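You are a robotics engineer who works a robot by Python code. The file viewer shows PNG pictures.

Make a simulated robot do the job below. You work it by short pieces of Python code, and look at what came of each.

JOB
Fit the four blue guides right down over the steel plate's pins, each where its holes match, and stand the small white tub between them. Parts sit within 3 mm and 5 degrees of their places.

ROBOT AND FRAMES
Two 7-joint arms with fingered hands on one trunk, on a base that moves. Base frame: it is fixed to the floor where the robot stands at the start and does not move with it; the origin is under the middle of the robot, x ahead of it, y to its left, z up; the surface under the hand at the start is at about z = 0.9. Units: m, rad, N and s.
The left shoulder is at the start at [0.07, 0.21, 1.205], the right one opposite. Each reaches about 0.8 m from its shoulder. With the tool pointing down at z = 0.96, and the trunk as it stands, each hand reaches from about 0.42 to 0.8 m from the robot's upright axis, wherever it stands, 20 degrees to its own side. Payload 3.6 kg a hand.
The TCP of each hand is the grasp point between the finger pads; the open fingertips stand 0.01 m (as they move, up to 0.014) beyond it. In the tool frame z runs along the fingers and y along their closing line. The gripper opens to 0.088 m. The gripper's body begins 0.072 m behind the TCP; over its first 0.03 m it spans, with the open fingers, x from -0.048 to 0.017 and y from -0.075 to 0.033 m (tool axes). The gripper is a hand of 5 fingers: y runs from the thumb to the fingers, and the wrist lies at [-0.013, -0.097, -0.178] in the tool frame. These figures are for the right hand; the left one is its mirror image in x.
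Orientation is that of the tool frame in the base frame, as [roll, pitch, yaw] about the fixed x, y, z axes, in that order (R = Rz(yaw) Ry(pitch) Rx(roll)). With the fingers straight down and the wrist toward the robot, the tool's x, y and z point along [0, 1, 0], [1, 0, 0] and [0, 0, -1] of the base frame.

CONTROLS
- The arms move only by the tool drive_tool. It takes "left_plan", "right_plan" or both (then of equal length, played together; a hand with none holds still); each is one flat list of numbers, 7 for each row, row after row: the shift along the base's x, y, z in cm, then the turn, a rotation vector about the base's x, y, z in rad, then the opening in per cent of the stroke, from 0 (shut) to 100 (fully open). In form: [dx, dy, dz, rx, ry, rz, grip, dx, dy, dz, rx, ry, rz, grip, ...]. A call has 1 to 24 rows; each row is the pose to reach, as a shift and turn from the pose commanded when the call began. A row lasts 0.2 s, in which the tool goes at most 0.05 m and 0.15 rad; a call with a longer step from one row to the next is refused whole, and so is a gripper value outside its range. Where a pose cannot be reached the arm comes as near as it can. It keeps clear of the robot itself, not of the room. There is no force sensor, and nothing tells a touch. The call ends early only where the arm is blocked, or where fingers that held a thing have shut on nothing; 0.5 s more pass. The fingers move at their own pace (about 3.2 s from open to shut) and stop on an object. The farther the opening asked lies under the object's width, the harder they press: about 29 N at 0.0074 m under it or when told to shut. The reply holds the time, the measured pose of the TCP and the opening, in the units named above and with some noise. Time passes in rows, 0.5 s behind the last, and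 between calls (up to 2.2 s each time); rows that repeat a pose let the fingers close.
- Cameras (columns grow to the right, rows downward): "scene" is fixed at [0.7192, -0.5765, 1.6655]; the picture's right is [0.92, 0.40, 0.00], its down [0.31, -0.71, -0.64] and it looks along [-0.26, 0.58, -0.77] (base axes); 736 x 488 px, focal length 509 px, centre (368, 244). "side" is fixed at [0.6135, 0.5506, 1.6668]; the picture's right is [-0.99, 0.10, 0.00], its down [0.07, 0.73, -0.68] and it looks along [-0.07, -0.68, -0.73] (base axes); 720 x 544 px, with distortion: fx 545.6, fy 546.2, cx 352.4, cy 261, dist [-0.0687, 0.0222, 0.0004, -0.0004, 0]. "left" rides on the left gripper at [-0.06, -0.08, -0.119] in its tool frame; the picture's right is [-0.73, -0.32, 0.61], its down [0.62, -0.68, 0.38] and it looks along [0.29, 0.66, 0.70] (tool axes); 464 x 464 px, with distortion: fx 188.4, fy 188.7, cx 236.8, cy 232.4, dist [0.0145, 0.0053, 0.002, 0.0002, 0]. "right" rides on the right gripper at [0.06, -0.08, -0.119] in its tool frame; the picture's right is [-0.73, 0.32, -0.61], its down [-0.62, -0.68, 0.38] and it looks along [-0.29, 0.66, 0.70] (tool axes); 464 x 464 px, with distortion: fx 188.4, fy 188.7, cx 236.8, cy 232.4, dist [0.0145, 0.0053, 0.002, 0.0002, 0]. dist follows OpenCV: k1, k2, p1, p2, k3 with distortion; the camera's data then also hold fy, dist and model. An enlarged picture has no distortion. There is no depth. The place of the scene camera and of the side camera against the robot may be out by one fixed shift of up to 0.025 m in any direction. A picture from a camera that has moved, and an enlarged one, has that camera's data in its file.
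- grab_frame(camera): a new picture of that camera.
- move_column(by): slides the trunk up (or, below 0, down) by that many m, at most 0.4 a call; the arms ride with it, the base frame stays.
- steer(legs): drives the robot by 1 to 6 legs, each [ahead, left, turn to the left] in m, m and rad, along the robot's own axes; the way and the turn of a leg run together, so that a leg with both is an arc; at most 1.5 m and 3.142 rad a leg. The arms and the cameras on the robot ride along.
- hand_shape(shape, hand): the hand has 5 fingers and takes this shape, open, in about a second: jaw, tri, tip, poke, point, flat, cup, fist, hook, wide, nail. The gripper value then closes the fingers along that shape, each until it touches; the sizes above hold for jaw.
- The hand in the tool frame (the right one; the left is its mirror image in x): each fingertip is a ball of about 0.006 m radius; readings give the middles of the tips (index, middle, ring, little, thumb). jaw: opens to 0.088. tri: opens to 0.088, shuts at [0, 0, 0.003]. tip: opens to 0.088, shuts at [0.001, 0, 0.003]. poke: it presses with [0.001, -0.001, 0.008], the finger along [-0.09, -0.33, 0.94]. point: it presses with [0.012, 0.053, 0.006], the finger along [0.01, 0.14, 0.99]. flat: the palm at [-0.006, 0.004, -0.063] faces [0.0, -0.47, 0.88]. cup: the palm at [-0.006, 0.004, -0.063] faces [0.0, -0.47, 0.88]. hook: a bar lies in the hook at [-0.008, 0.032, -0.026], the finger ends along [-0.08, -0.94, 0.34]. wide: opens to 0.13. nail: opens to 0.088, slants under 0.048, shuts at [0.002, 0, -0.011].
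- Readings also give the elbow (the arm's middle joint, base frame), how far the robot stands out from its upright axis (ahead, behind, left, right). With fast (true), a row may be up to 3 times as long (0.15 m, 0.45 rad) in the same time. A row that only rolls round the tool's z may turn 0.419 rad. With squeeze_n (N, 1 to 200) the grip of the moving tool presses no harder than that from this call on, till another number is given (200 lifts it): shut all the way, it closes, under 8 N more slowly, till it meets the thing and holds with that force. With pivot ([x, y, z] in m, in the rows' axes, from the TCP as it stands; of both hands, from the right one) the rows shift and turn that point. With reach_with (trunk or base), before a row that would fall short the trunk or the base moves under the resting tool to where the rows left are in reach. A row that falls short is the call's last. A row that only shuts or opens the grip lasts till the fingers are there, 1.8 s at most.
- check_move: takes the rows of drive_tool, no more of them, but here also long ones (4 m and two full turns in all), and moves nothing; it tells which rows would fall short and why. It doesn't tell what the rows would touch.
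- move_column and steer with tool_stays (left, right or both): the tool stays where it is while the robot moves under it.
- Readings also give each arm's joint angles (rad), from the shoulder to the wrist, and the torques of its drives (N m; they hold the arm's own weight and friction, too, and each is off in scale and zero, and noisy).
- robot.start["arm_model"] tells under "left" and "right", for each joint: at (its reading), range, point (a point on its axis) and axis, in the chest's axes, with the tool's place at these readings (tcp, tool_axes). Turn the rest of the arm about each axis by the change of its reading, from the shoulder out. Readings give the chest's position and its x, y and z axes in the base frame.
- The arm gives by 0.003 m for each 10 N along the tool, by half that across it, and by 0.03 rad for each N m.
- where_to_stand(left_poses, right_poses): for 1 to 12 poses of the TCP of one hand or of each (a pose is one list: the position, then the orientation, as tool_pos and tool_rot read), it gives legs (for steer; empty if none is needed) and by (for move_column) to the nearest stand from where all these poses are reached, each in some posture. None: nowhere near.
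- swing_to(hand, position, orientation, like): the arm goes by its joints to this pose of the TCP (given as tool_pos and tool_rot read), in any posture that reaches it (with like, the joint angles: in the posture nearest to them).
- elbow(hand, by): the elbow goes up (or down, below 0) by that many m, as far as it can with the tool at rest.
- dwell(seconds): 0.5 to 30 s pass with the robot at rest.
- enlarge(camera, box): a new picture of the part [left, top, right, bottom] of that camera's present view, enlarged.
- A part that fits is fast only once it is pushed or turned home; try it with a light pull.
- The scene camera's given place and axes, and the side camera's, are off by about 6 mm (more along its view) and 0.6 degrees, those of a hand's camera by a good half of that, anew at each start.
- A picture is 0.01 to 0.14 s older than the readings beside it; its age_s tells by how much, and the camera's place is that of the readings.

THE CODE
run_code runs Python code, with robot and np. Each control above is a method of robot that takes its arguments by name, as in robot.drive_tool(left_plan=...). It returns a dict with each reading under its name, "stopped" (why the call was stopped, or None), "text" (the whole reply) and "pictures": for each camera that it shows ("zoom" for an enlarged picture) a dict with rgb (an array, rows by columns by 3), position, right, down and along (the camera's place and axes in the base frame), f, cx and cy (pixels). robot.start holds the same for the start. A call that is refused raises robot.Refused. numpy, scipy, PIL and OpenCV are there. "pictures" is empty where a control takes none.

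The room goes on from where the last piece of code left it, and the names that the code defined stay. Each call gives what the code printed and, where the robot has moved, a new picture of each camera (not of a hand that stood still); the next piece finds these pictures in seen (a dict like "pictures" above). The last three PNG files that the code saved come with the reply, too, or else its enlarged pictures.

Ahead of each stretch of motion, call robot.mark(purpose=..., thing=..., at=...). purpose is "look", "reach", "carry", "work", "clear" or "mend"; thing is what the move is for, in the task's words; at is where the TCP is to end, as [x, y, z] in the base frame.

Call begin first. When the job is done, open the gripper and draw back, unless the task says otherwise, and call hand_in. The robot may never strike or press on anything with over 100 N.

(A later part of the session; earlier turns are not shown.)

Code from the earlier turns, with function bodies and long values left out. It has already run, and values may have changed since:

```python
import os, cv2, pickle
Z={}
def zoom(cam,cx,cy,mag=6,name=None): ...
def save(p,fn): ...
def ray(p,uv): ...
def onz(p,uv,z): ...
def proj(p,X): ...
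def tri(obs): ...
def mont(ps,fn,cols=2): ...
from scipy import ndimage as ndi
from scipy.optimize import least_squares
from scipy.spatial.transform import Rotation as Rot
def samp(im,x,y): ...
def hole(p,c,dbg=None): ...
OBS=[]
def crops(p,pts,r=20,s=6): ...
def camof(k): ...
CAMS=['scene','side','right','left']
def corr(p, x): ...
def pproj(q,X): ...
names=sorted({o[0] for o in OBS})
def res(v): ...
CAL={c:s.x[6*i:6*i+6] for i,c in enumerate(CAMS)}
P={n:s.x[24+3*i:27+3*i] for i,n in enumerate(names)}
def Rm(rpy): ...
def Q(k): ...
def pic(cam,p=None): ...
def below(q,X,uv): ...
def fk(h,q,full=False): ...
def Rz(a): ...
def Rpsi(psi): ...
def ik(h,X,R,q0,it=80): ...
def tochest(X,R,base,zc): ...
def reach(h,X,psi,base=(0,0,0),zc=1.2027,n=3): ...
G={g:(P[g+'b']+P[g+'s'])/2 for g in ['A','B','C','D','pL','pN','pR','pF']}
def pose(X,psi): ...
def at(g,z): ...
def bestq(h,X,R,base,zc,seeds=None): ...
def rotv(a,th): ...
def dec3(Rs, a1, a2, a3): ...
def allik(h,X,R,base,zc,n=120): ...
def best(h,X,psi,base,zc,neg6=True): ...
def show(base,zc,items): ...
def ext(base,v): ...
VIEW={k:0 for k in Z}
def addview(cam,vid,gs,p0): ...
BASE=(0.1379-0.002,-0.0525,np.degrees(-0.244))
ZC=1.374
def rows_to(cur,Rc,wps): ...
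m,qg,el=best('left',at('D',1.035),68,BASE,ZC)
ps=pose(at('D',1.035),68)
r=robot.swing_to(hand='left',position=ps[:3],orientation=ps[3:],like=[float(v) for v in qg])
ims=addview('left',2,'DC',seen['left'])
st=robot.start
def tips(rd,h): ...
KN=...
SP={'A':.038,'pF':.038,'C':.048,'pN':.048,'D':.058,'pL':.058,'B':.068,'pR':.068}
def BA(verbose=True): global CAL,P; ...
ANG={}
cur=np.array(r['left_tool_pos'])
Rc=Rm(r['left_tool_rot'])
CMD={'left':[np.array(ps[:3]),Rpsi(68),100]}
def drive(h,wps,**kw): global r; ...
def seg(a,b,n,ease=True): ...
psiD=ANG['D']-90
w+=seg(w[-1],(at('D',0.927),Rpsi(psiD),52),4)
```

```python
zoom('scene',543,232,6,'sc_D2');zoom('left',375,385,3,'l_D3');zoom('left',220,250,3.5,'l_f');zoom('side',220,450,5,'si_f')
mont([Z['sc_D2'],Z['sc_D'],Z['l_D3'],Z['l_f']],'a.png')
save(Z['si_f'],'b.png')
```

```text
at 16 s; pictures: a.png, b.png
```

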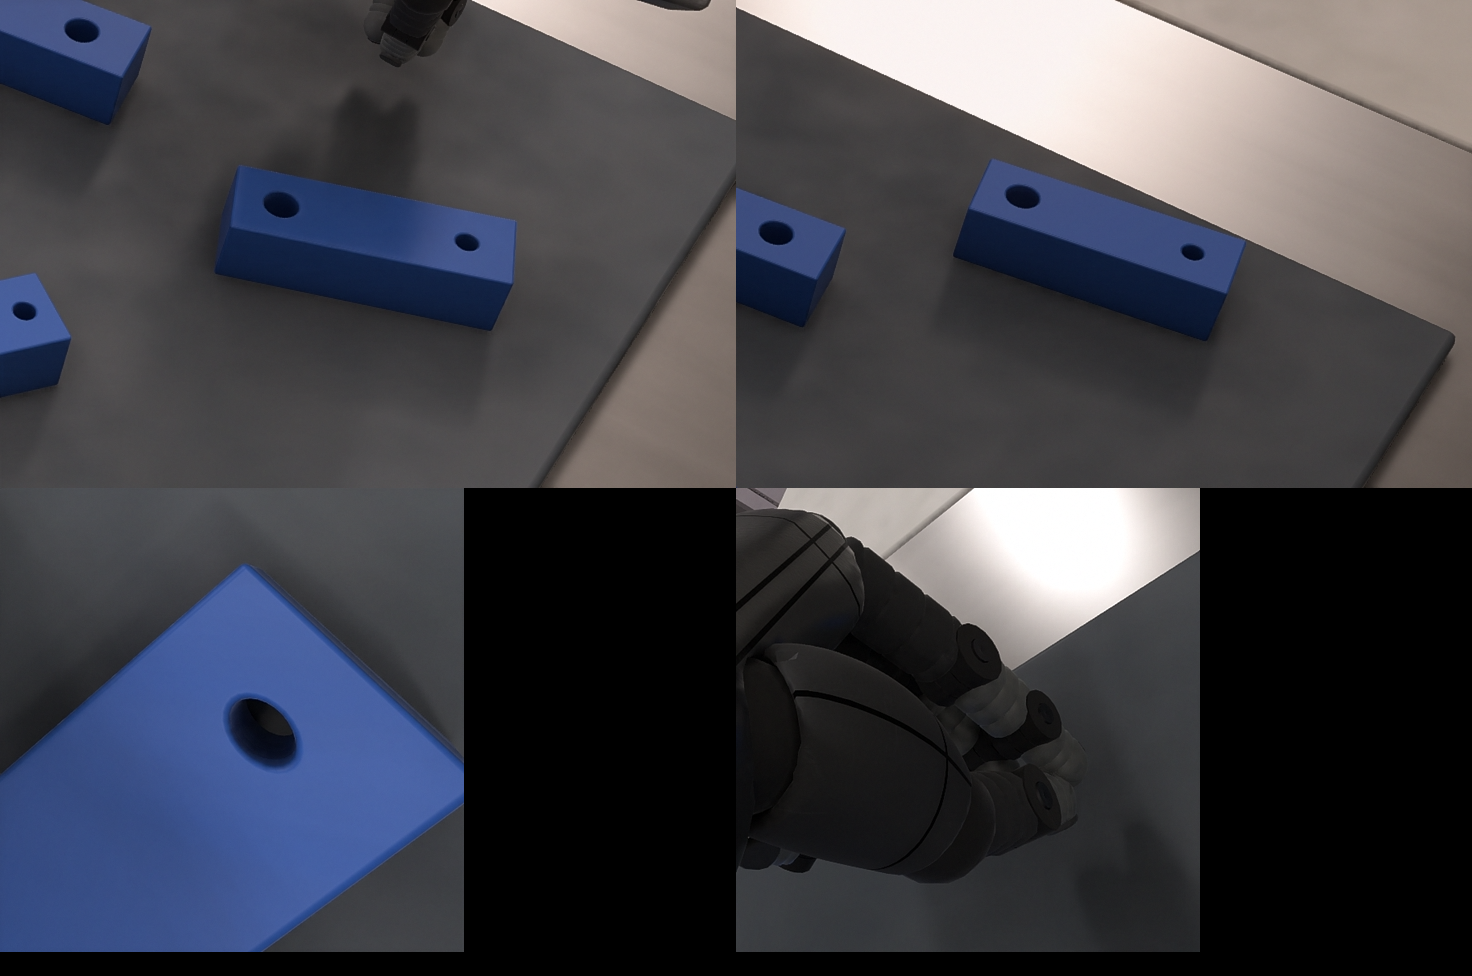

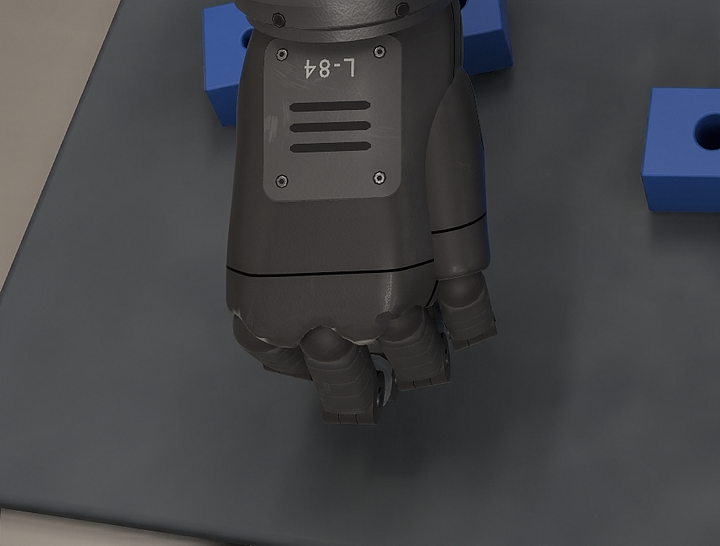

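```python
zt=0.9320
hb=onz(Q('sc_D2'),hole(Z['sc_D2'],(281,205))[0],zt);hs=onz(Q('sc_D2'),hole(Z['sc_D2'],(467,242))[0],zt)
print(hb,hs,np.linalg.norm(hb-hs),onz(Q('l_D3'),(263,244),zt))
G['D2']=(hb+hs)/2;ANG['D2']=np.degrees(np.arctan2(*(hb-hs)[1::-1]))%360;print(G['D2'],ANG['D2'])
psiD=ANG['D2']-90
robot.mark(purpose='mend',thing='blue guide (58 mm holes)',at=[float(v) for v in at('D2',0.9215)])
c0=CMD['left']
w=seg(c0,(c0[0]+[0,0,0.032],c0[1],25),3,False)
w+=seg(w[-1],(at('D2',0.962),Rpsi(psiD),58),6)
w+=seg(w[-1],(at('D2',0.9215),Rpsi(psiD),50),4)
t=robot.check_move(left_plan=rows_to(c0[0],c0[1],w))['text'];print(t)
if t.startswith('every'):
    drive('left',w);print(r['left_fingertips'])
    zoom('left',245,275,2.5,'l_g');uv=proj(pic('scene'),G['D2'])[0];zoom('scene',*uv,6,'sc_g');uv=proj(pic('side'),G['D2'])[0];zoom('side',*uv,6,'si_g')
    mont([Z['sc_g'],Z['si_g'],Z['l_g']],'a.png')
```

```text
[0.7299 0.1291 0.932 ] [0.7874 0.1366 0.932 ] 0.05802870442057526 [0.7888 0.1364 0.932 ]
[0.7586 0.1328 0.932 ] 187.41723003498672
every row is in reach
left fingertips at the last pose, as now bent (base frame): [[0.766, 0.135, 0.919], [0.751, 0.132, 0.92], [0.739, 0.124, 0.97], [0.729, 0.122, 0.975], [0.759, 0.13, 0.92]]
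t 18.8 stopped None pos [0.7581 0.1334 0.9219] err mm [-0.5  0.6  0.4] rot [ 0.0019  0.0053 -0.0049] w 0.0431 
  q [1.302, 0.33, -2.25, 0.738, 1.525, -1.363, 2.499] tq [14.83, -0.45, 2.29, -2.17, -0.33, -0.33, 0.02]
[[-0.0071, 0.0276, 0.0024], [0.0066, 0.0275, 0.0025], [0.0212, -0.0061, -0.0465], [0.0314, -0.0065, -0.051], [0.0002, -0.028, 0.0029]]
at 19 s; pictures: scene, left, side, a.png
```

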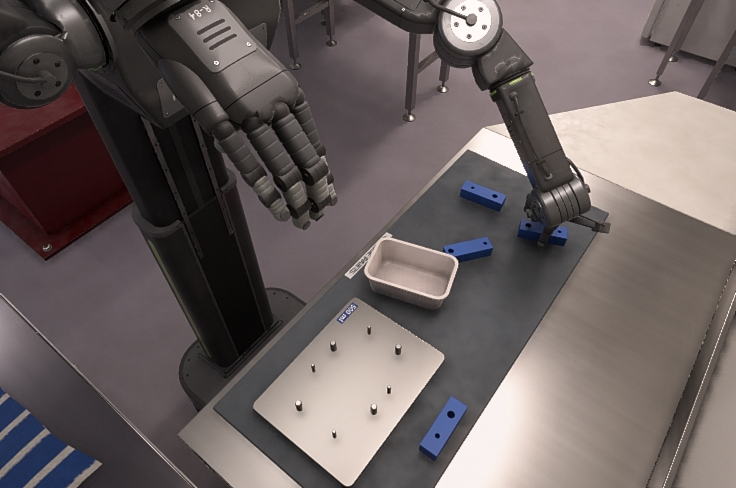

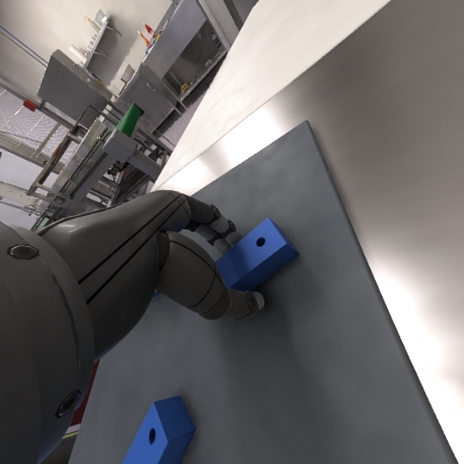

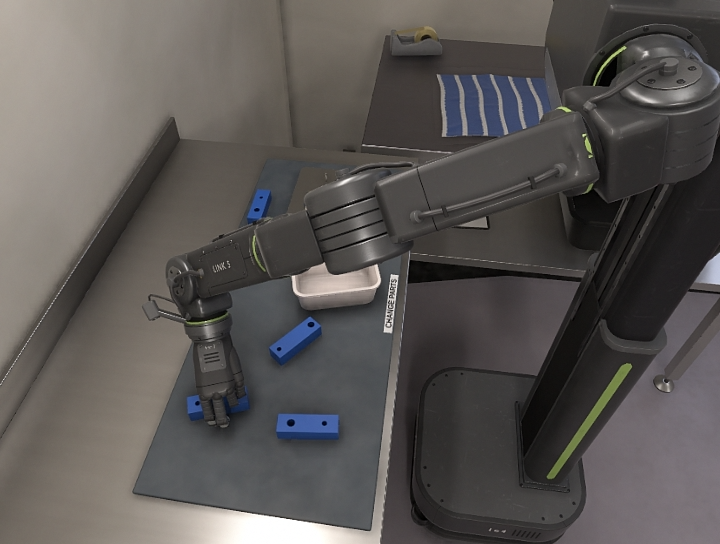

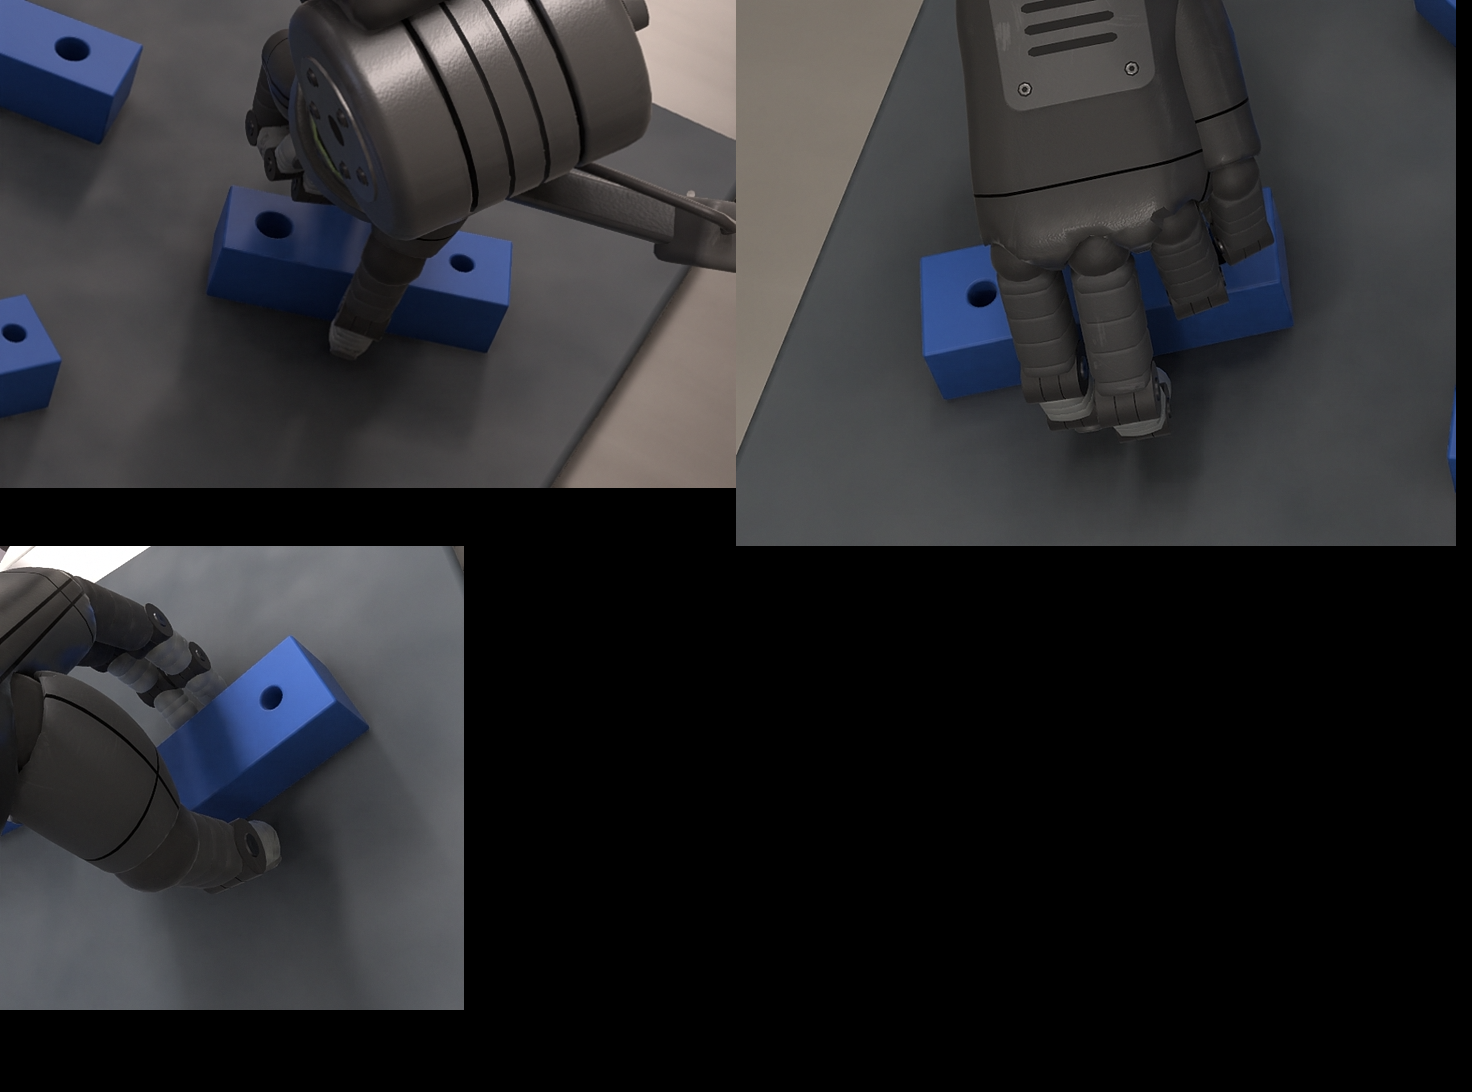

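```python
robot.mark(purpose='reach',thing='blue guide (58 mm holes)',at=[float(v) for v in at('D2',0.9215)])
drive('left',[(CMD['left'][0],CMD['left'][1],0)],squeeze_n=7);print(r['left_fingertips'])
def look3(h,X,tag):
    ks=[]
    zoom(h,245 if h=='left' else 228,262,3.2,h[0]+'_'+tag);ks.append(h[0]+'_'+tag)
    for cam,pre in (('scene','sc'),('side','si')):
        uv=proj(pic(cam),X)[0];zoom(cam,*uv,6,pre+'_'+tag);ks.append(pre+'_'+tag)
    return ks
ks=look3('left',G['D2'],'g2');mont([Z[k] for k in ks[1:]+ks[:1]],'a.png')
```

```text
t 21.5 stopped None pos [0.7579 0.1339 0.9216] err mm [-0.7  1.1  0.1] rot [ 0.0032  0.0034 -0.0049] w 0.0247 
  q [1.302, 0.332, -2.25, 0.742, 1.524, -1.361, 2.501] tq [15.84, 0.55, 2.4, -1.92, -0.34, -0.33, 0.01]
[[-0.0074, 0.018, 0.0036], [0.0069, 0.0181, 0.0033], [0.021, -0.0049, -0.0546], [0.0308, -0.0043, -0.0592], [-0.0002, -0.0194, 0.0023]]
at 22 s; pictures: scene, left, side, a.png
```

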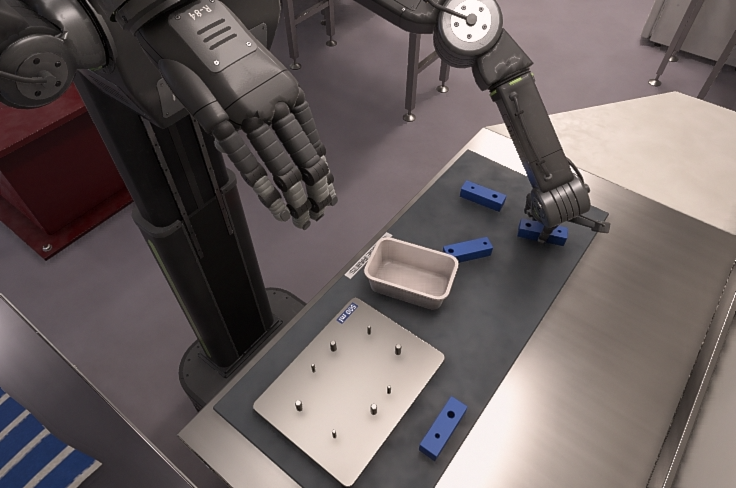

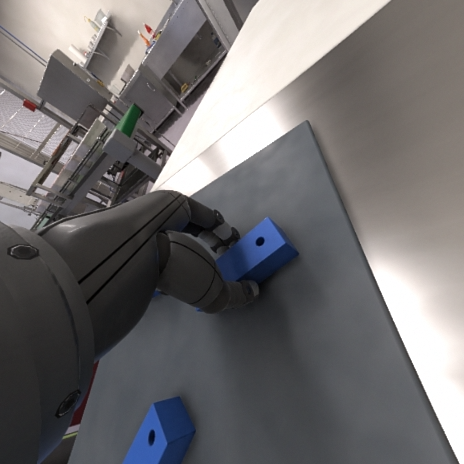

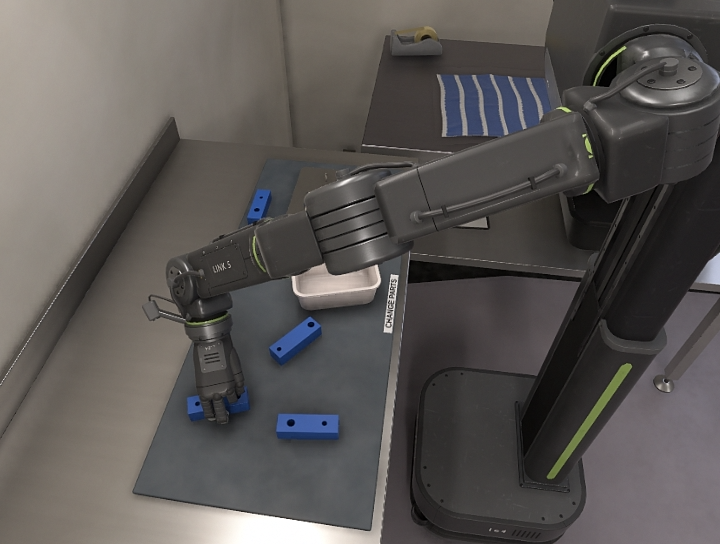

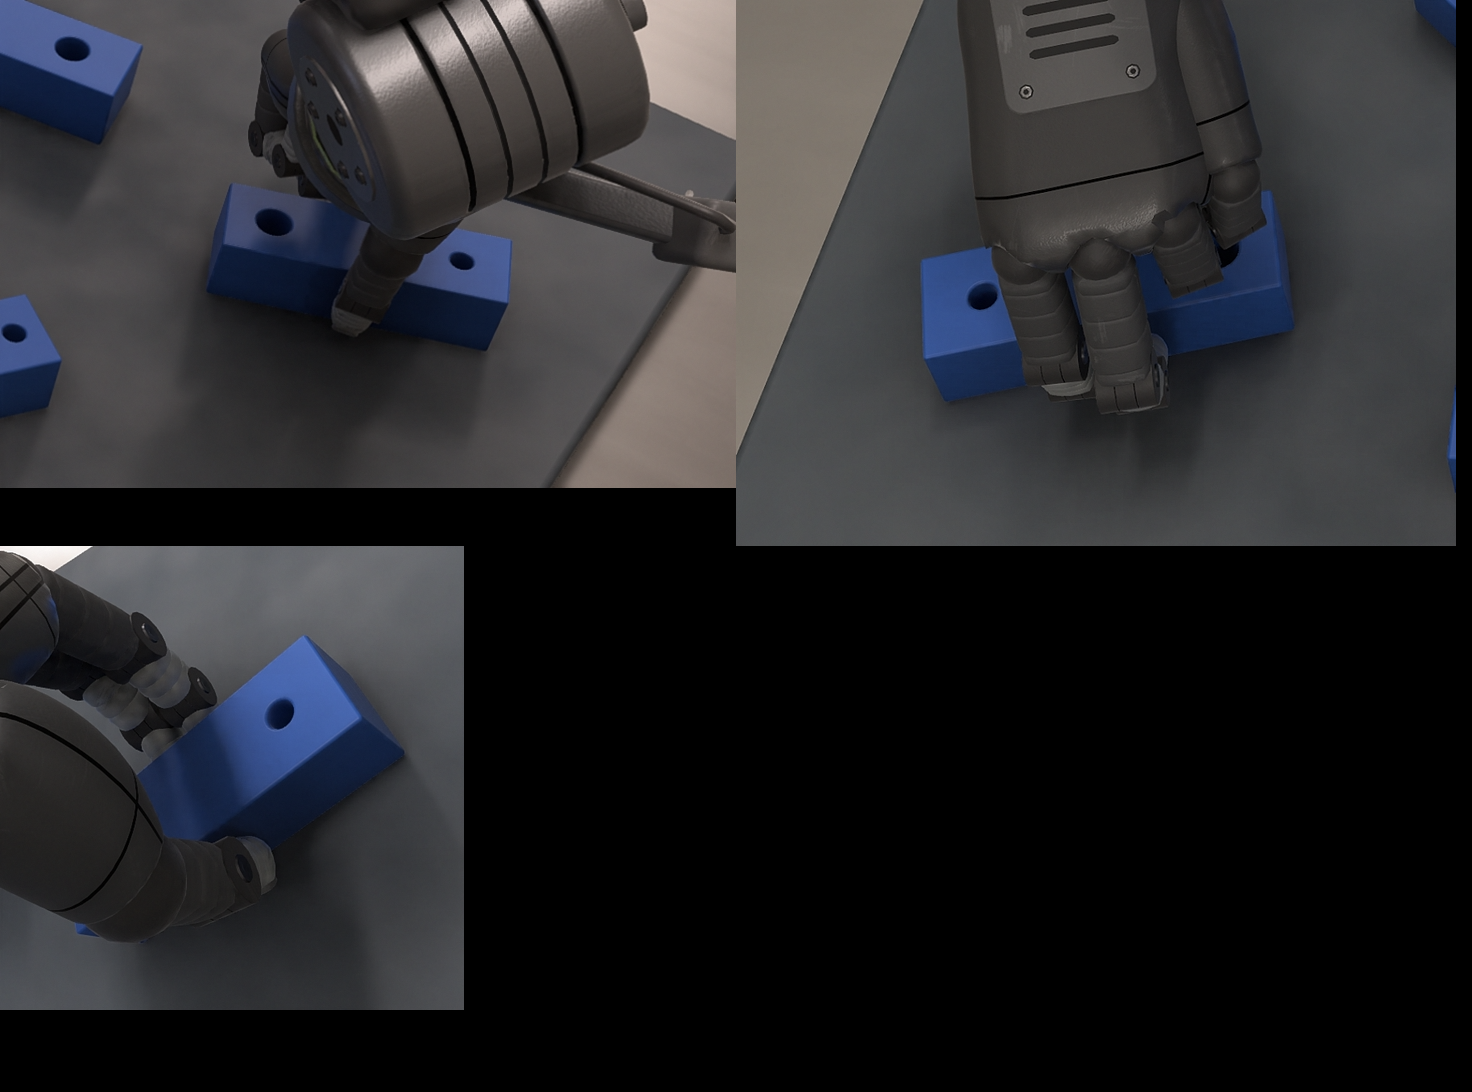

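```python
GL,GW,GH=0.087,0.027,0.023
def gedges(sp,dims=None):
    L,W,H=dims if dims is not None else (GL,GW,GH)
    E=[];hs=np.array([L/2,W/2,H/2]);c=np.array([0,0,-H/2])
    for ax in range(3):
        o=[i for i in range(3) if i!=ax]
        for s1 in (-1,1):
            for s2 in (-1,1):
                n1=np.eye(3)[o[0]]*s1;n2=np.eye(3)[o[1]]*s2
                for t in np.linspace(-.88,.88,[36,12,10][ax])*(1.08 if ax==0 else 1):
                    E.append((c+n1*hs+n2*hs+np.eye(3)[ax]*hs[ax]*t,np.eye(3)[ax],n1,n2,0))
    for x,rr,ty in ((sp/2,0.0059,1),(-sp/2,0.0039,2)):
        for a in np.linspace(0,2*np.pi,20,endpoint=False):
            E.append((np.array([x+rr*np.cos(a),rr*np.sin(a),0]),np.array([-np.sin(a),np.cos(a),0]),np.array([0,0,1.]),-np.array([np.cos(a),np.sin(a),0]),ty))
    return [np.array([e[i] for e in E]) for i in range(5)]
def gfit(qs,X,R,sp,rngs=(14,8,4,3),prior=(0.01,0.2),draw=None,free=False):
    X=np.array(X,float);R=R.copy();dims=np.array([GL,GW,GH])
    feats=[]
    for q in qs:
        im=ndi.gaussian_filter(np.asarray(q['rgb']).astype(float),(0.8,0.8,0))
        feats.append((im[...,2]-im[...,0],im[...,2],(im[...,2]-im[...,0])/(im[...,2]+im[...,0]+8)))
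    for rg in rngs:
        M,T,N1,N2,TY=gedges(sp,dims)
        meas=[]
        for q,(fb,fi,fr) in zip(qs,feats):
            Wp=M@R.T+X;v=q['position']-Wp;v/=np.linalg.norm(v,axis=1)[:,None]
            d1=((N1@R.T)*v).sum(1);d2=((N2@R.T)*v).sum(1)
            uv=pproj(q,Wp);tt=pproj(q,Wp+0.001*T@R.T)-uv;tt/=np.linalg.norm(tt,axis=1)[:,None];nn=np.c_[-tt[:,1],tt[:,0]]
            outw=np.where((TY>0)[:,None],N2,N1+N2)
            oo=pproj(q,Wp+0.001*outw@R.T)-uv;nn*=np.sign((oo*nn).sum(1))[:,None]
            ss=np.arange(-rg-4,rg+4.01,0.25);idx=[];pts=[]
            for i in range(len(M)):
                sil=TY[i]==0 and d1[i]*d2[i]<0 and max(d1[i],d2[i])>0.03
                hol=TY[i]>0 and d1[i]>0.2
                if not(sil or hol): continue
                if not(5<uv[i,0]<fb.shape[1]-5 and 5<uv[i,1]<fb.shape[0]-5): continue
                xs,ys=uv[i,0]-.5+ss*nn[i,0],uv[i,1]-.5+ss*nn[i,1]
                f=samp(fb if sil else fi,xs,ys);ra=samp(fr,xs,ys)
                g=-(f[4:]-f[:-4]);g=np.r_[0,0,g,0,0];J=np.arange(16,len(ss)-16)
                if sil: ok=(ra[J-10]>0.22)&(ra[J+14]<0.2)
                else: ok=(ra[J-14]>0.22)&(f[J+14]<0.75*f[J-14])&(ra[J+6]>0.2)
                if not ok.any(): continue
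                j=J[ok][np.argmax(g[J][ok])]
                if g[j]<2: continue
                idx.append(i);pts.append(uv[i]+ss[j]*nn[i])
            meas.append((np.array(idx,int),np.array(pts).reshape(-1,2),nn[idx]))
        def res(v):
            Rr=Rot.from_rotvec(v[3:6]).as_matrix()@R;out=[]
            Mm=gedges(sp,dims+v[6:])[0] if free else M
            for q,(idx,pts,nn) in zip(qs,meas):
                if len(idx): out.append(((pproj(q,Mm[idx]@Rr.T+X+v[:3])-pts)*nn).sum(1))
            return np.concatenate(out+[v[:3]/prior[0],v[3:6]/prior[1]])
        s=least_squares(res,np.zeros(9 if free else 6),loss='cauchy',f_scale=max(0.7,rg/5),x_scale=0.001)
        X=X+s.x[:3];R=Rot.from_rotvec(s.x[3:6]).as_matrix()@R
        if free: dims=dims+s.x[6:]
    info='n %s med %.2f'%([len(m[0]) for m in meas],np.median(abs(s.fun[:-6])))+(' dims %s'%dims if free else '')
    if draw is not None:
        for q,(idx,pts,nn) in zip(qs,meas):
            im=np.clip(np.array(q['rgb'])*1.5,0,255).astype(np.uint8)
            for u in pproj(q,M@R.T+X): cv2.circle(im,(int(u[0]),int(u[1])),1,(255,255,0),-1)
            for u in pts: cv2.circle(im,(int(u[0]),int(u[1])),1,(255,0,0),-1)
            draw.append(im)
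    return X,R,info
def eul(R): return Rot.from_matrix(R).as_euler('xyz',degrees=True).round(2)
for g in 'ABCD':
    X,R,inf=gfit([Q('sc_'+g),Q('si_'+g)],G[g],Rz(ANG[g]),SP[g],free=True);print(g,(X-G[g])*1000,eul(R),ANG[g].round(2),inf)
dr=[]
for kk in (['sc_g2','si_g2'],['l_g2']):
    X,R,inf=gfit([Q(k) for k in kk],G['D2'],Rz(ANG['D2']),.058,draw=dr);print(kk,X,eul(R),inf)
mont(dr,'a.png')
# tub rim
def rr_sd(p,a,b,rad):
    d=np.abs(p)-[a-rad,b-rad];return np.linalg.norm(np.maximum(d,0),axis=1)+np.minimum(d.max(1),0)-rad
rim={'sc_T':[(252,71),(400,110),(550,152),(590,174),(603,205),(580,275),(553,348),(505,374),(330,323),(175,274),(138,240),(172,160),(205,95)],
'si_T':[(185,146),(330,130),(490,113),(540,128),(565,205),(583,275),(545,311),(380,335),(215,358),(160,345),(140,260),(133,190)]}
def res(v):
    out=[]
    for k,pts in rim.items():
        Xs=np.array([onz(Q(k),u,v[2]) for u in pts]);out+=list(rr_sd(((Xs-[v[0],v[1],0])@Rz(v[3]))[:,:2],v[4],v[5],v[6]))
    return np.array(out)
s=least_squares(res,[0.575,-0.08,0.96,-16,0.07,0.045,0.015],x_scale=[1,1,1,100,1,1,1]);print(s.x,(s.fun*1000).round(1));TUB=s.x
```

```text
A [-0.0877 -0.2162  0.1256] [-0.32 -0.22 77.43] 77.35 n [121, 156] med 0.26 dims [0.0874 0.0276 0.0235]
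B [ 0.0104 -0.0354  0.2024] [  -0.05    0.01 -141.19] -141.15 n [132, 156] med 0.22 dims [0.0874 0.0273 0.0237]
C [ 0.0416 -0.1442  0.1523] [ 0.23  0.02 -6.89] -6.89 n [156, 156] med 0.25 dims [0.0875 0.0275 0.0235]
D [ 0.0044 -0.2135  0.1181] [ -0.7   -0.08 175.95] 175.98 n [156, 156] med 0.25 dims [0.0876 0.0274 0.0235]
['sc_g2', 'si_g2'] [0.7586 0.1334 0.9318] [  -1.28    0.26 -172.81] n [126, 98] med 0.84
['l_g2'] [0.7592 0.1337 0.9332] [   1.48    0.66 -173.19] n [87] med 0.23
[ 0.5663 -0.075   0.9649  2.9815  0.0731  0.0479  0.0186] [-0.   0.2  0.2 -0.6  0.2  0.1 -0.6  0.3  0.1 -0.8  0.8 -0.2 -0.9  0.4  0.1 -0.4  0.1  0.1  0.5 -1.4 -0.   1.2  0.5  0.2 -0. ]
at 22 s; pictures: a.png
```

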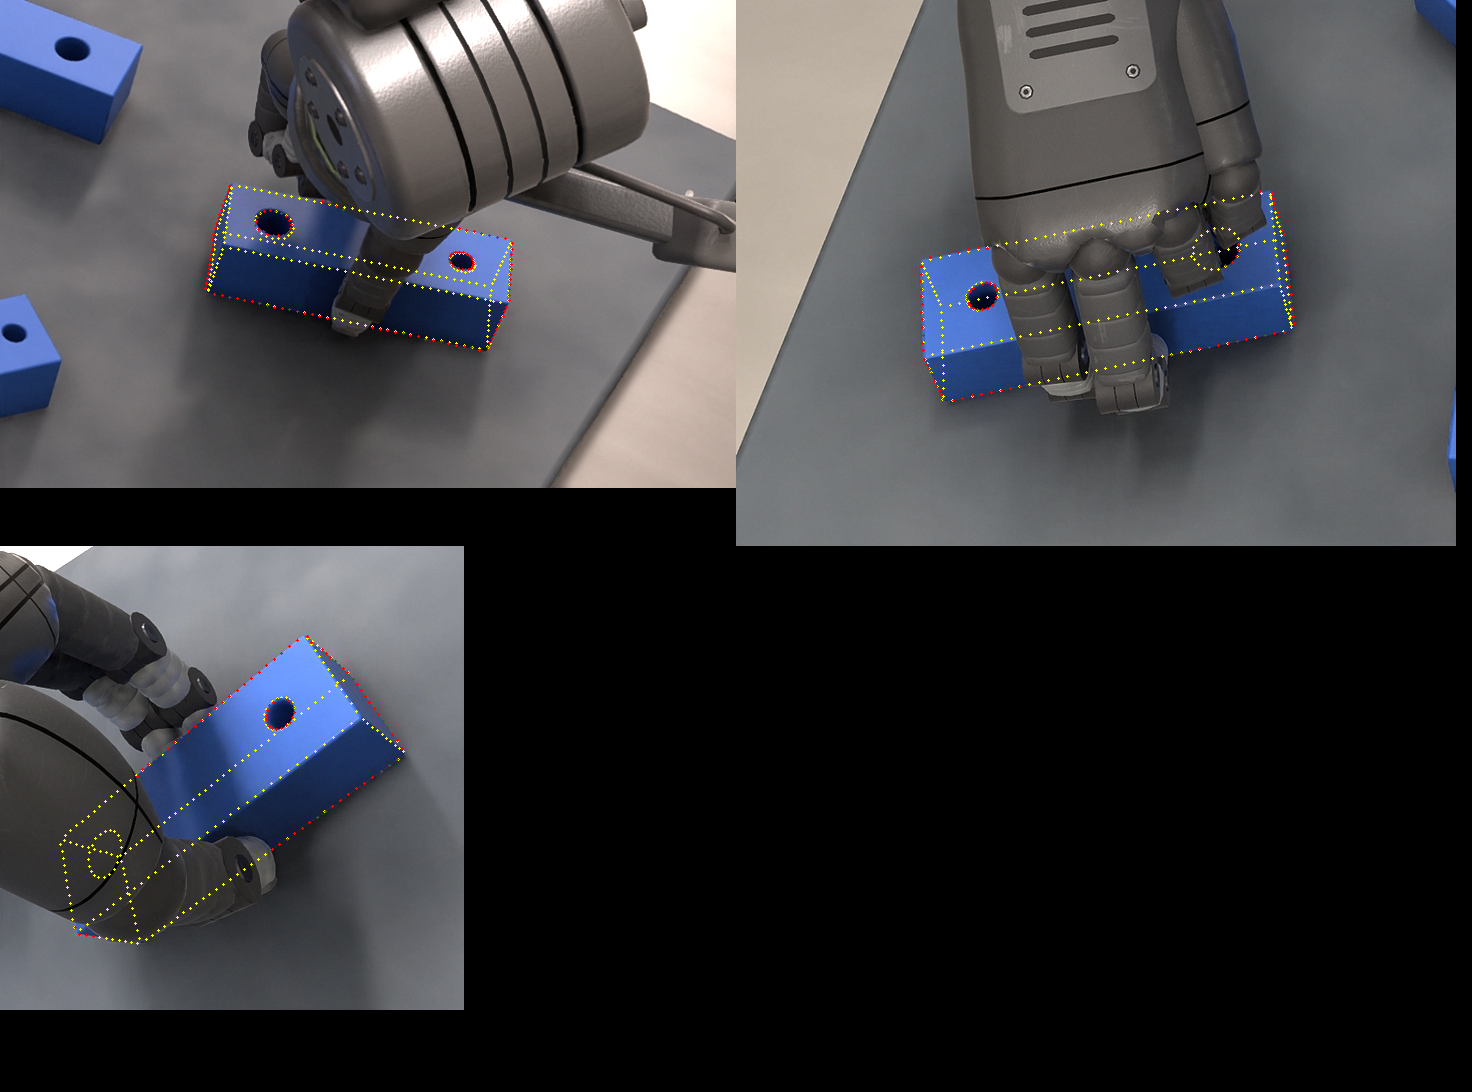

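```python
GL,GW,GH=0.0875,0.0275,0.0235
from scipy.interpolate import PchipInterpolator
def flow(c0,keys,n,ease=0.35):
    # keys: (s, X, psi, grip) ; c0=(X,psi,grip)
    ss=[0]+[k[0] for k in keys];V=np.array([[*c0[0],c0[1],c0[2]]]+[[*k[1],k[2],k[3]] for k in keys])
    f=PchipInterpolator(ss,V,axis=0);out=[]
    for i in range(1,n+1):
        v=f(i/n*ss[-1]);out.append((v[:3],Rpsi(v[3]),float(np.clip(v[4],0,100))))
    return out
def steps(h,w):
    a=[CMD[h]]+w
    print('steps mm',[int(1000*np.linalg.norm(a[i+1][0]-a[i][0])) for i in range(len(w))]);print('steps rad',[round(float(Rot.from_matrix(a[i+1][1]@a[i][1].T).magnitude()),2) for i in range(len(w))])
    print('z',[round(float(x[0][2]),3) for x in w])
c=CMD['left'];psiL=ANG['pL']-90
X1=at('pL',0.962)
w=flow((c[0],psiD,0),[(3,c[0]+[0,0,0.03],psiD-6,0),(6,c[0]+[-0.02,-0.01,0.07],psiD-29,0),(16,[0.65,-0.06,1.015],psiD-112,0),(25,at('pL',1.0)+[0,0.004,0],psiL+14,0),(28,at('pL',0.975),psiL+1,0),(30,X1,psiL,0)],30)
steps('left',w)
t=robot.check_move(left_plan=rows_to(c[0],c[1],w[1::2]))['text'];print(t)
if t.startswith('every'):
    robot.mark(purpose='carry',thing='blue guide (58 mm holes)',at=[float(v) for v in at('pL',0.9325)])
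    drive('left',w)
    ks=look3('left',at('pL',0.955),'h1');mont([Z[k] for k in ks[1:]+ks[:1]],'a.png');print(r['left_fingertips'])
```

```text
steps mm [8, 10, 11, 14, 17, 13, 11, 15, 18, 21, 23, 24, 24, 24, 22, 20, 20, 22, 23, 23, 22, 19, 16, 11, 6, 6, 9, 9, 6, 6]
steps rad [0.01, 0.04, 0.05, 0.1, 0.15, 0.15, 0.14, 0.14, 0.14, 0.14, 0.15, 0.15, 0.15, 0.15, 0.15, 0.15, 0.15, 0.16, 0.16, 0.16, 0.16, 0.15, 0.14, 0.12, 0.11, 0.1, 0.08, 0.04, 0.01, 0.01]
z [0.93, 0.94, 0.952, 0.966, 0.982, 0.992, 0.996, 1.0, 1.003, 1.006, 1.009, 1.011, 1.013, 1.014, 1.015, 1.015, 1.015, 1.014, 1.013, 1.012, 1.01, 1.008, 1.006, 1.003, 1.0, 0.994, 0.984, 0.975, 0.968, 0.962]
left hand would fall short: row 12, 13, 14, 15 (row 12: joint 2, 3, 6 at its end (1 is at the shoulder); short by 0.017 m and 3.334 rad; another posture of the arm reaches the last pose; with reach_with the robot looks for a place from which the rows are in reach)
left fingertips at the last pose, as now bent (base frame): [[0.558, -0.222, 0.959], [0.571, -0.226, 0.959], [0.591, -0.207, 1.016], [0.6, -0.209, 1.021], [0.574, -0.188, 0.96]]
at 22 s; pictures: scene, side
```

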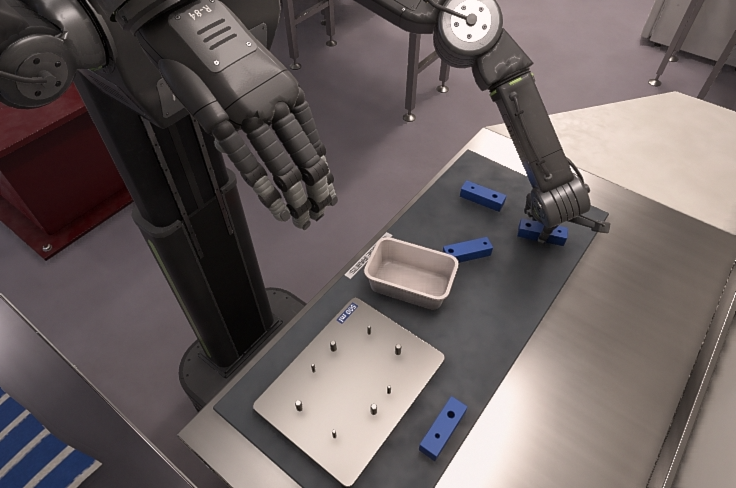

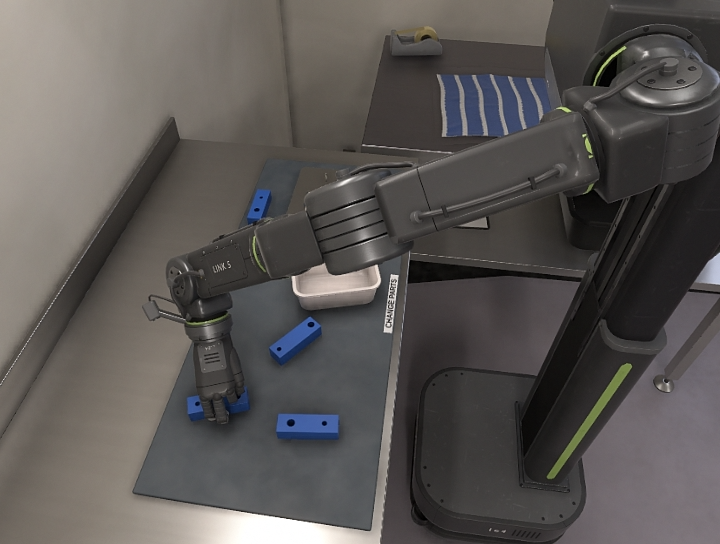

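```python
def rows_to(cur,Rc,wps):
    out=[];prev=np.zeros(3)
    for X,R,g in wps:
        rv=Rot.from_matrix(R@Rc.T).as_rotvec();a=np.linalg.norm(rv)
        if a>1e-6:
            alt=rv*(a-2*np.pi)/a
            if np.linalg.norm(alt-prev)<np.linalg.norm(rv-prev): rv=alt
        prev=rv;out+=list((np.array(X)-cur)*100)+list(rv)+[g]
    return [float(v) for v in out]
w=flow((c[0],psiD,0),[(3,c[0]+[0,0,0.03],psiD-6,0),(6,c[0]+[-0.02,-0.01,0.07],psiD-29,0),(16,[0.65,-0.06,1.015],psiD-114,0),(25,at('pL',1.0)+[0,0.004,0],psiL+14,0),(28,at('pL',0.975),psiL+1,0),(30,X1,psiL,0)],32)
steps('left',w)
t=robot.check_move(left_plan=rows_to(c[0],c[1],w[1::2]))['text'];print(t)
if t.startswith('every'):
    robot.mark(purpose='carry',thing='blue guide (58 mm holes)',at=[float(v) for v in at('pL',0.9325)])
    drive('left',w)
    ks=look3('left',at('pL',0.955),'h1');print(r['left_fingertips'])
    dr=[]
    for kk in (ks[1:],ks[:1]):
        X,R,inf=gfit([Q(k) for k in kk],at('pL',0.9725),Rz(ANG['pL']),.058,draw=dr);print(kk,(X-G['pL'])*1000,eul(R),inf)
    mont(dr,'a.png')
```

```text
steps mm [8, 9, 10, 12, 16, 15, 10, 12, 15, 18, 20, 22, 22, 23, 22, 21, 19, 19, 21, 22, 22, 21, 19, 16, 13, 8, 4, 7, 9, 8, 6, 5]
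steps rad [0.01, 0.03, 0.05, 0.08, 0.13, 0.15, 0.13, 0.13, 0.14, 0.14, 0.14, 0.14, 0.14, 0.14, 0.14, 0.14, 0.14, 0.14, 0.15, 0.15, 0.15, 0.15, 0.14, 0.13, 0.12, 0.11, 0.09, 0.09, 0.07, 0.03, 0.01, 0.0]
z [0.93, 0.939, 0.949, 0.962, 0.977, 0.989, 0.994, 0.998, 1.001, 1.004, 1.007, 1.01, 1.011, 1.013, 1.014, 1.015, 1.015, 1.015, 1.014, 1.013, 1.012, 1.011, 1.009, 1.007, 1.005, 1.002, 0.999, 0.991, 0.982, 0.974, 0.968, 0.962]
every row is in reach
left fingertips at the last pose, as now bent (base frame): [[0.558, -0.222, 0.959], [0.571, -0.226, 0.959], [0.591, -0.207, 1.016], [0.6, -0.209, 1.021], [0.574, -0.188, 0.96]]
t 27.1 stopped None pos [ 0.5799 -0.1814  1.0067] err mm [ 0.2 -0.1 -0.2] rot [-0.0028  0.0002 -0.0011] w 0.0247 
  q [1.646, 0.328, -2.304, 1.791, 0.674, -0.365, 1.121] tq [13.62, -0.77, 5.67, -0.2, -0.11, 0.31, 0.04]
t 29.9 stopped None pos [ 0.5673 -0.2061  0.962 ] err mm [-1.6  0.3  0. ] rot [-0.0013  0.0014  0.0005] w 0.0235 
  q [1.639, 0.045, -2.555, 1.45, 0.298, 0.208, 1.279] tq [13.89, -0.32, 4.31, -1.65, 0.09, 0.18, -0.01]
[[-0.0085, 0.0182, 0.0038], [0.0081, 0.0183, 0.0029], [0.0216, -0.0041, -0.0544], [0.0311, -0.0045, -0.0587], [-0.0002, -0.0194, 0.0023]]
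['sc_h1', 'si_h1'] [-0.9351  0.3052 31.7669] [  0.78  -1.17 -14.68] n [73, 141] med 0.25
['l_h1'] [-1.8898 -0.129  31.3777] [  0.96  -1.   -14.66] n [87] med 0.18
at 30 s; pictures: scene, left, side, a.png
```

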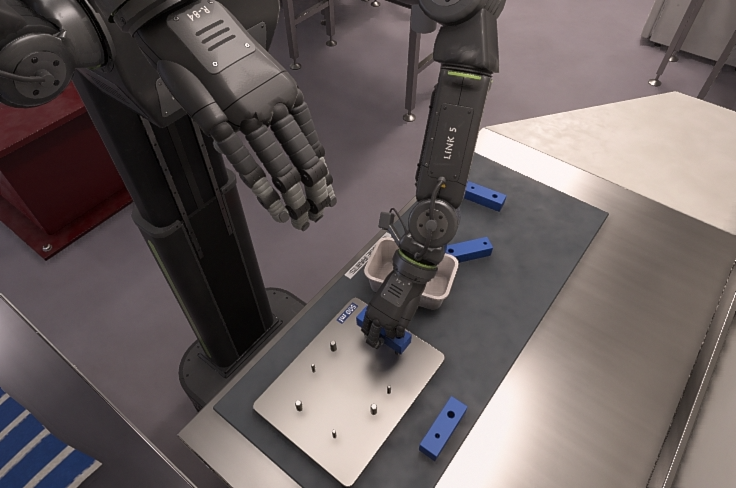

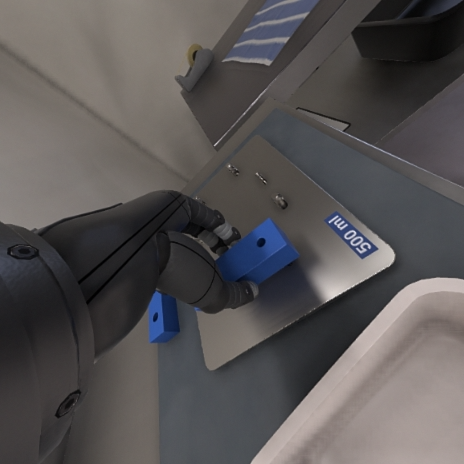

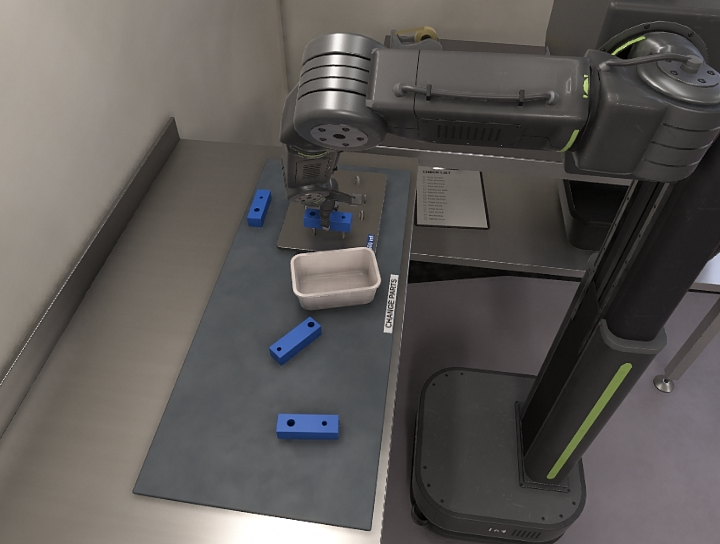

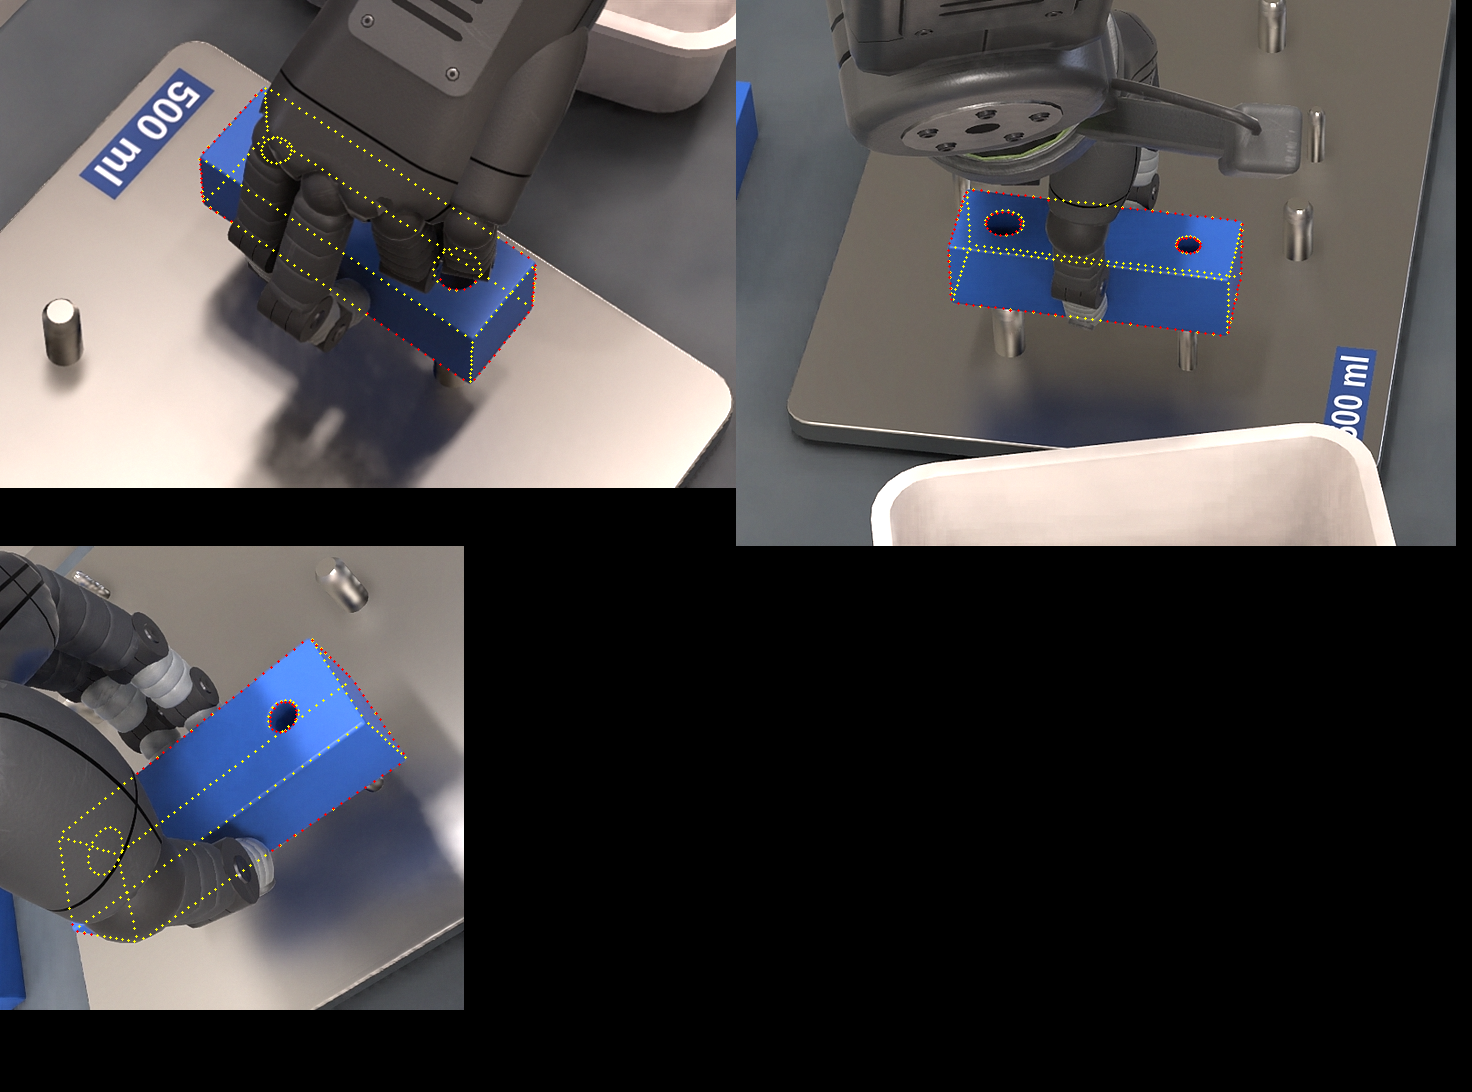

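```python
print(tri([(Q('sc_pins'),(341.5,30)),(Q('si_pins'),(571.5,449.5))]),tri([(Q('sc_h1'),(115,199)),(Q('si_h1'),(602,347))]),tri([(Q('sc_h1'),(80,176)),(Q('si_h1'),(640,350))]))
def meas(h,g,Xg,tag,Rg=None):
    ks=look3(h,Xg-[0,0,0.012],tag);dr=[];outs=[]
    for kk in (ks[1:],ks[:1]):
        X,R,inf=gfit([Q(k) for k in kk],Xg,Rz(ANG[g]) if Rg is None else Rg,SP[g],draw=dr);print(kk,'d mm',((X-G[g])*1000).round(2),'z %.4f'%X[2],eul(Rz(-ANG[g])@R),inf);outs.append((X,R))
    mont(dr,'a.png');return outs
def align(h,X,R,g,ztop):
    # commanded TCP pose that puts the guide (now at X,R) upright on pins g with its top at ztop
    dR=Rz(ANG[g])@R.T
    return (at(g,ztop)+dR@(CMD[h][0]-X),dR@CMD[h][1],CMD[h][2])
X,R,inf=gfit([Q(k) for k in ks[1:]],at('pL',0.9725),Rz(ANG['pL']),.058)
ZP=G['pL'][2]
a1=align('left',X,R,'pL',ZP+GH+0.003);a2=align('left',X,R,'pL',ZP+GH-0.007)
drive('left',seg(CMD['left'],a1,2,False)+seg(a1,a2,4,False))
o=meas('left','pL',at('pL',ZP+GH-0.007),'h2');print(r['left_fingertips'])
```

```text
(array([ 0.4919, -0.2019,  0.9193]), [np.float64(7.10728674620469e-05), np.float64(7.107286746189733e-05)]) (array([ 0.492 , -0.2018,  0.9197]), [np.float64(0.00011323942369721149), np.float64(0.00011323942369721711)]) (array([ 0.48  , -0.199 ,  0.9198]), [np.float64(6.253220672741559e-05), np.float64(6.253220672739894e-05)])
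t 31.5 stopped None pos [ 0.5696 -0.2065  0.9461] err mm [ 0.   0.3 -0.6] rot [-0.001   0.0006 -0.0049] w 0.0232 
  q [1.571, 0.075, -2.506, 1.393, 0.099, 0.234, 1.433] tq [14.27, -0.14, 4.07, -1.66, 0.16, -0.12, -0.1]
['sc_h2', 'si_h2'] d mm [ 1.14  0.33 16.94] z 0.9574 [ 0.28  1.62 -0.24] n [48, 139] med 0.27
['l_h2'] d mm [-0.64  0.72 15.93] z 0.9563 [ 0.77  1.9  -0.18] n [70] med 0.19
[[-0.0085, 0.0182, 0.0038], [0.0081, 0.0183, 0.0029], [0.0216, -0.0041, -0.0544], [0.0311, -0.0045, -0.0587], [-0.0002, -0.0194, 0.0023]]
at 32 s; pictures: scene, left, side, a.png
```

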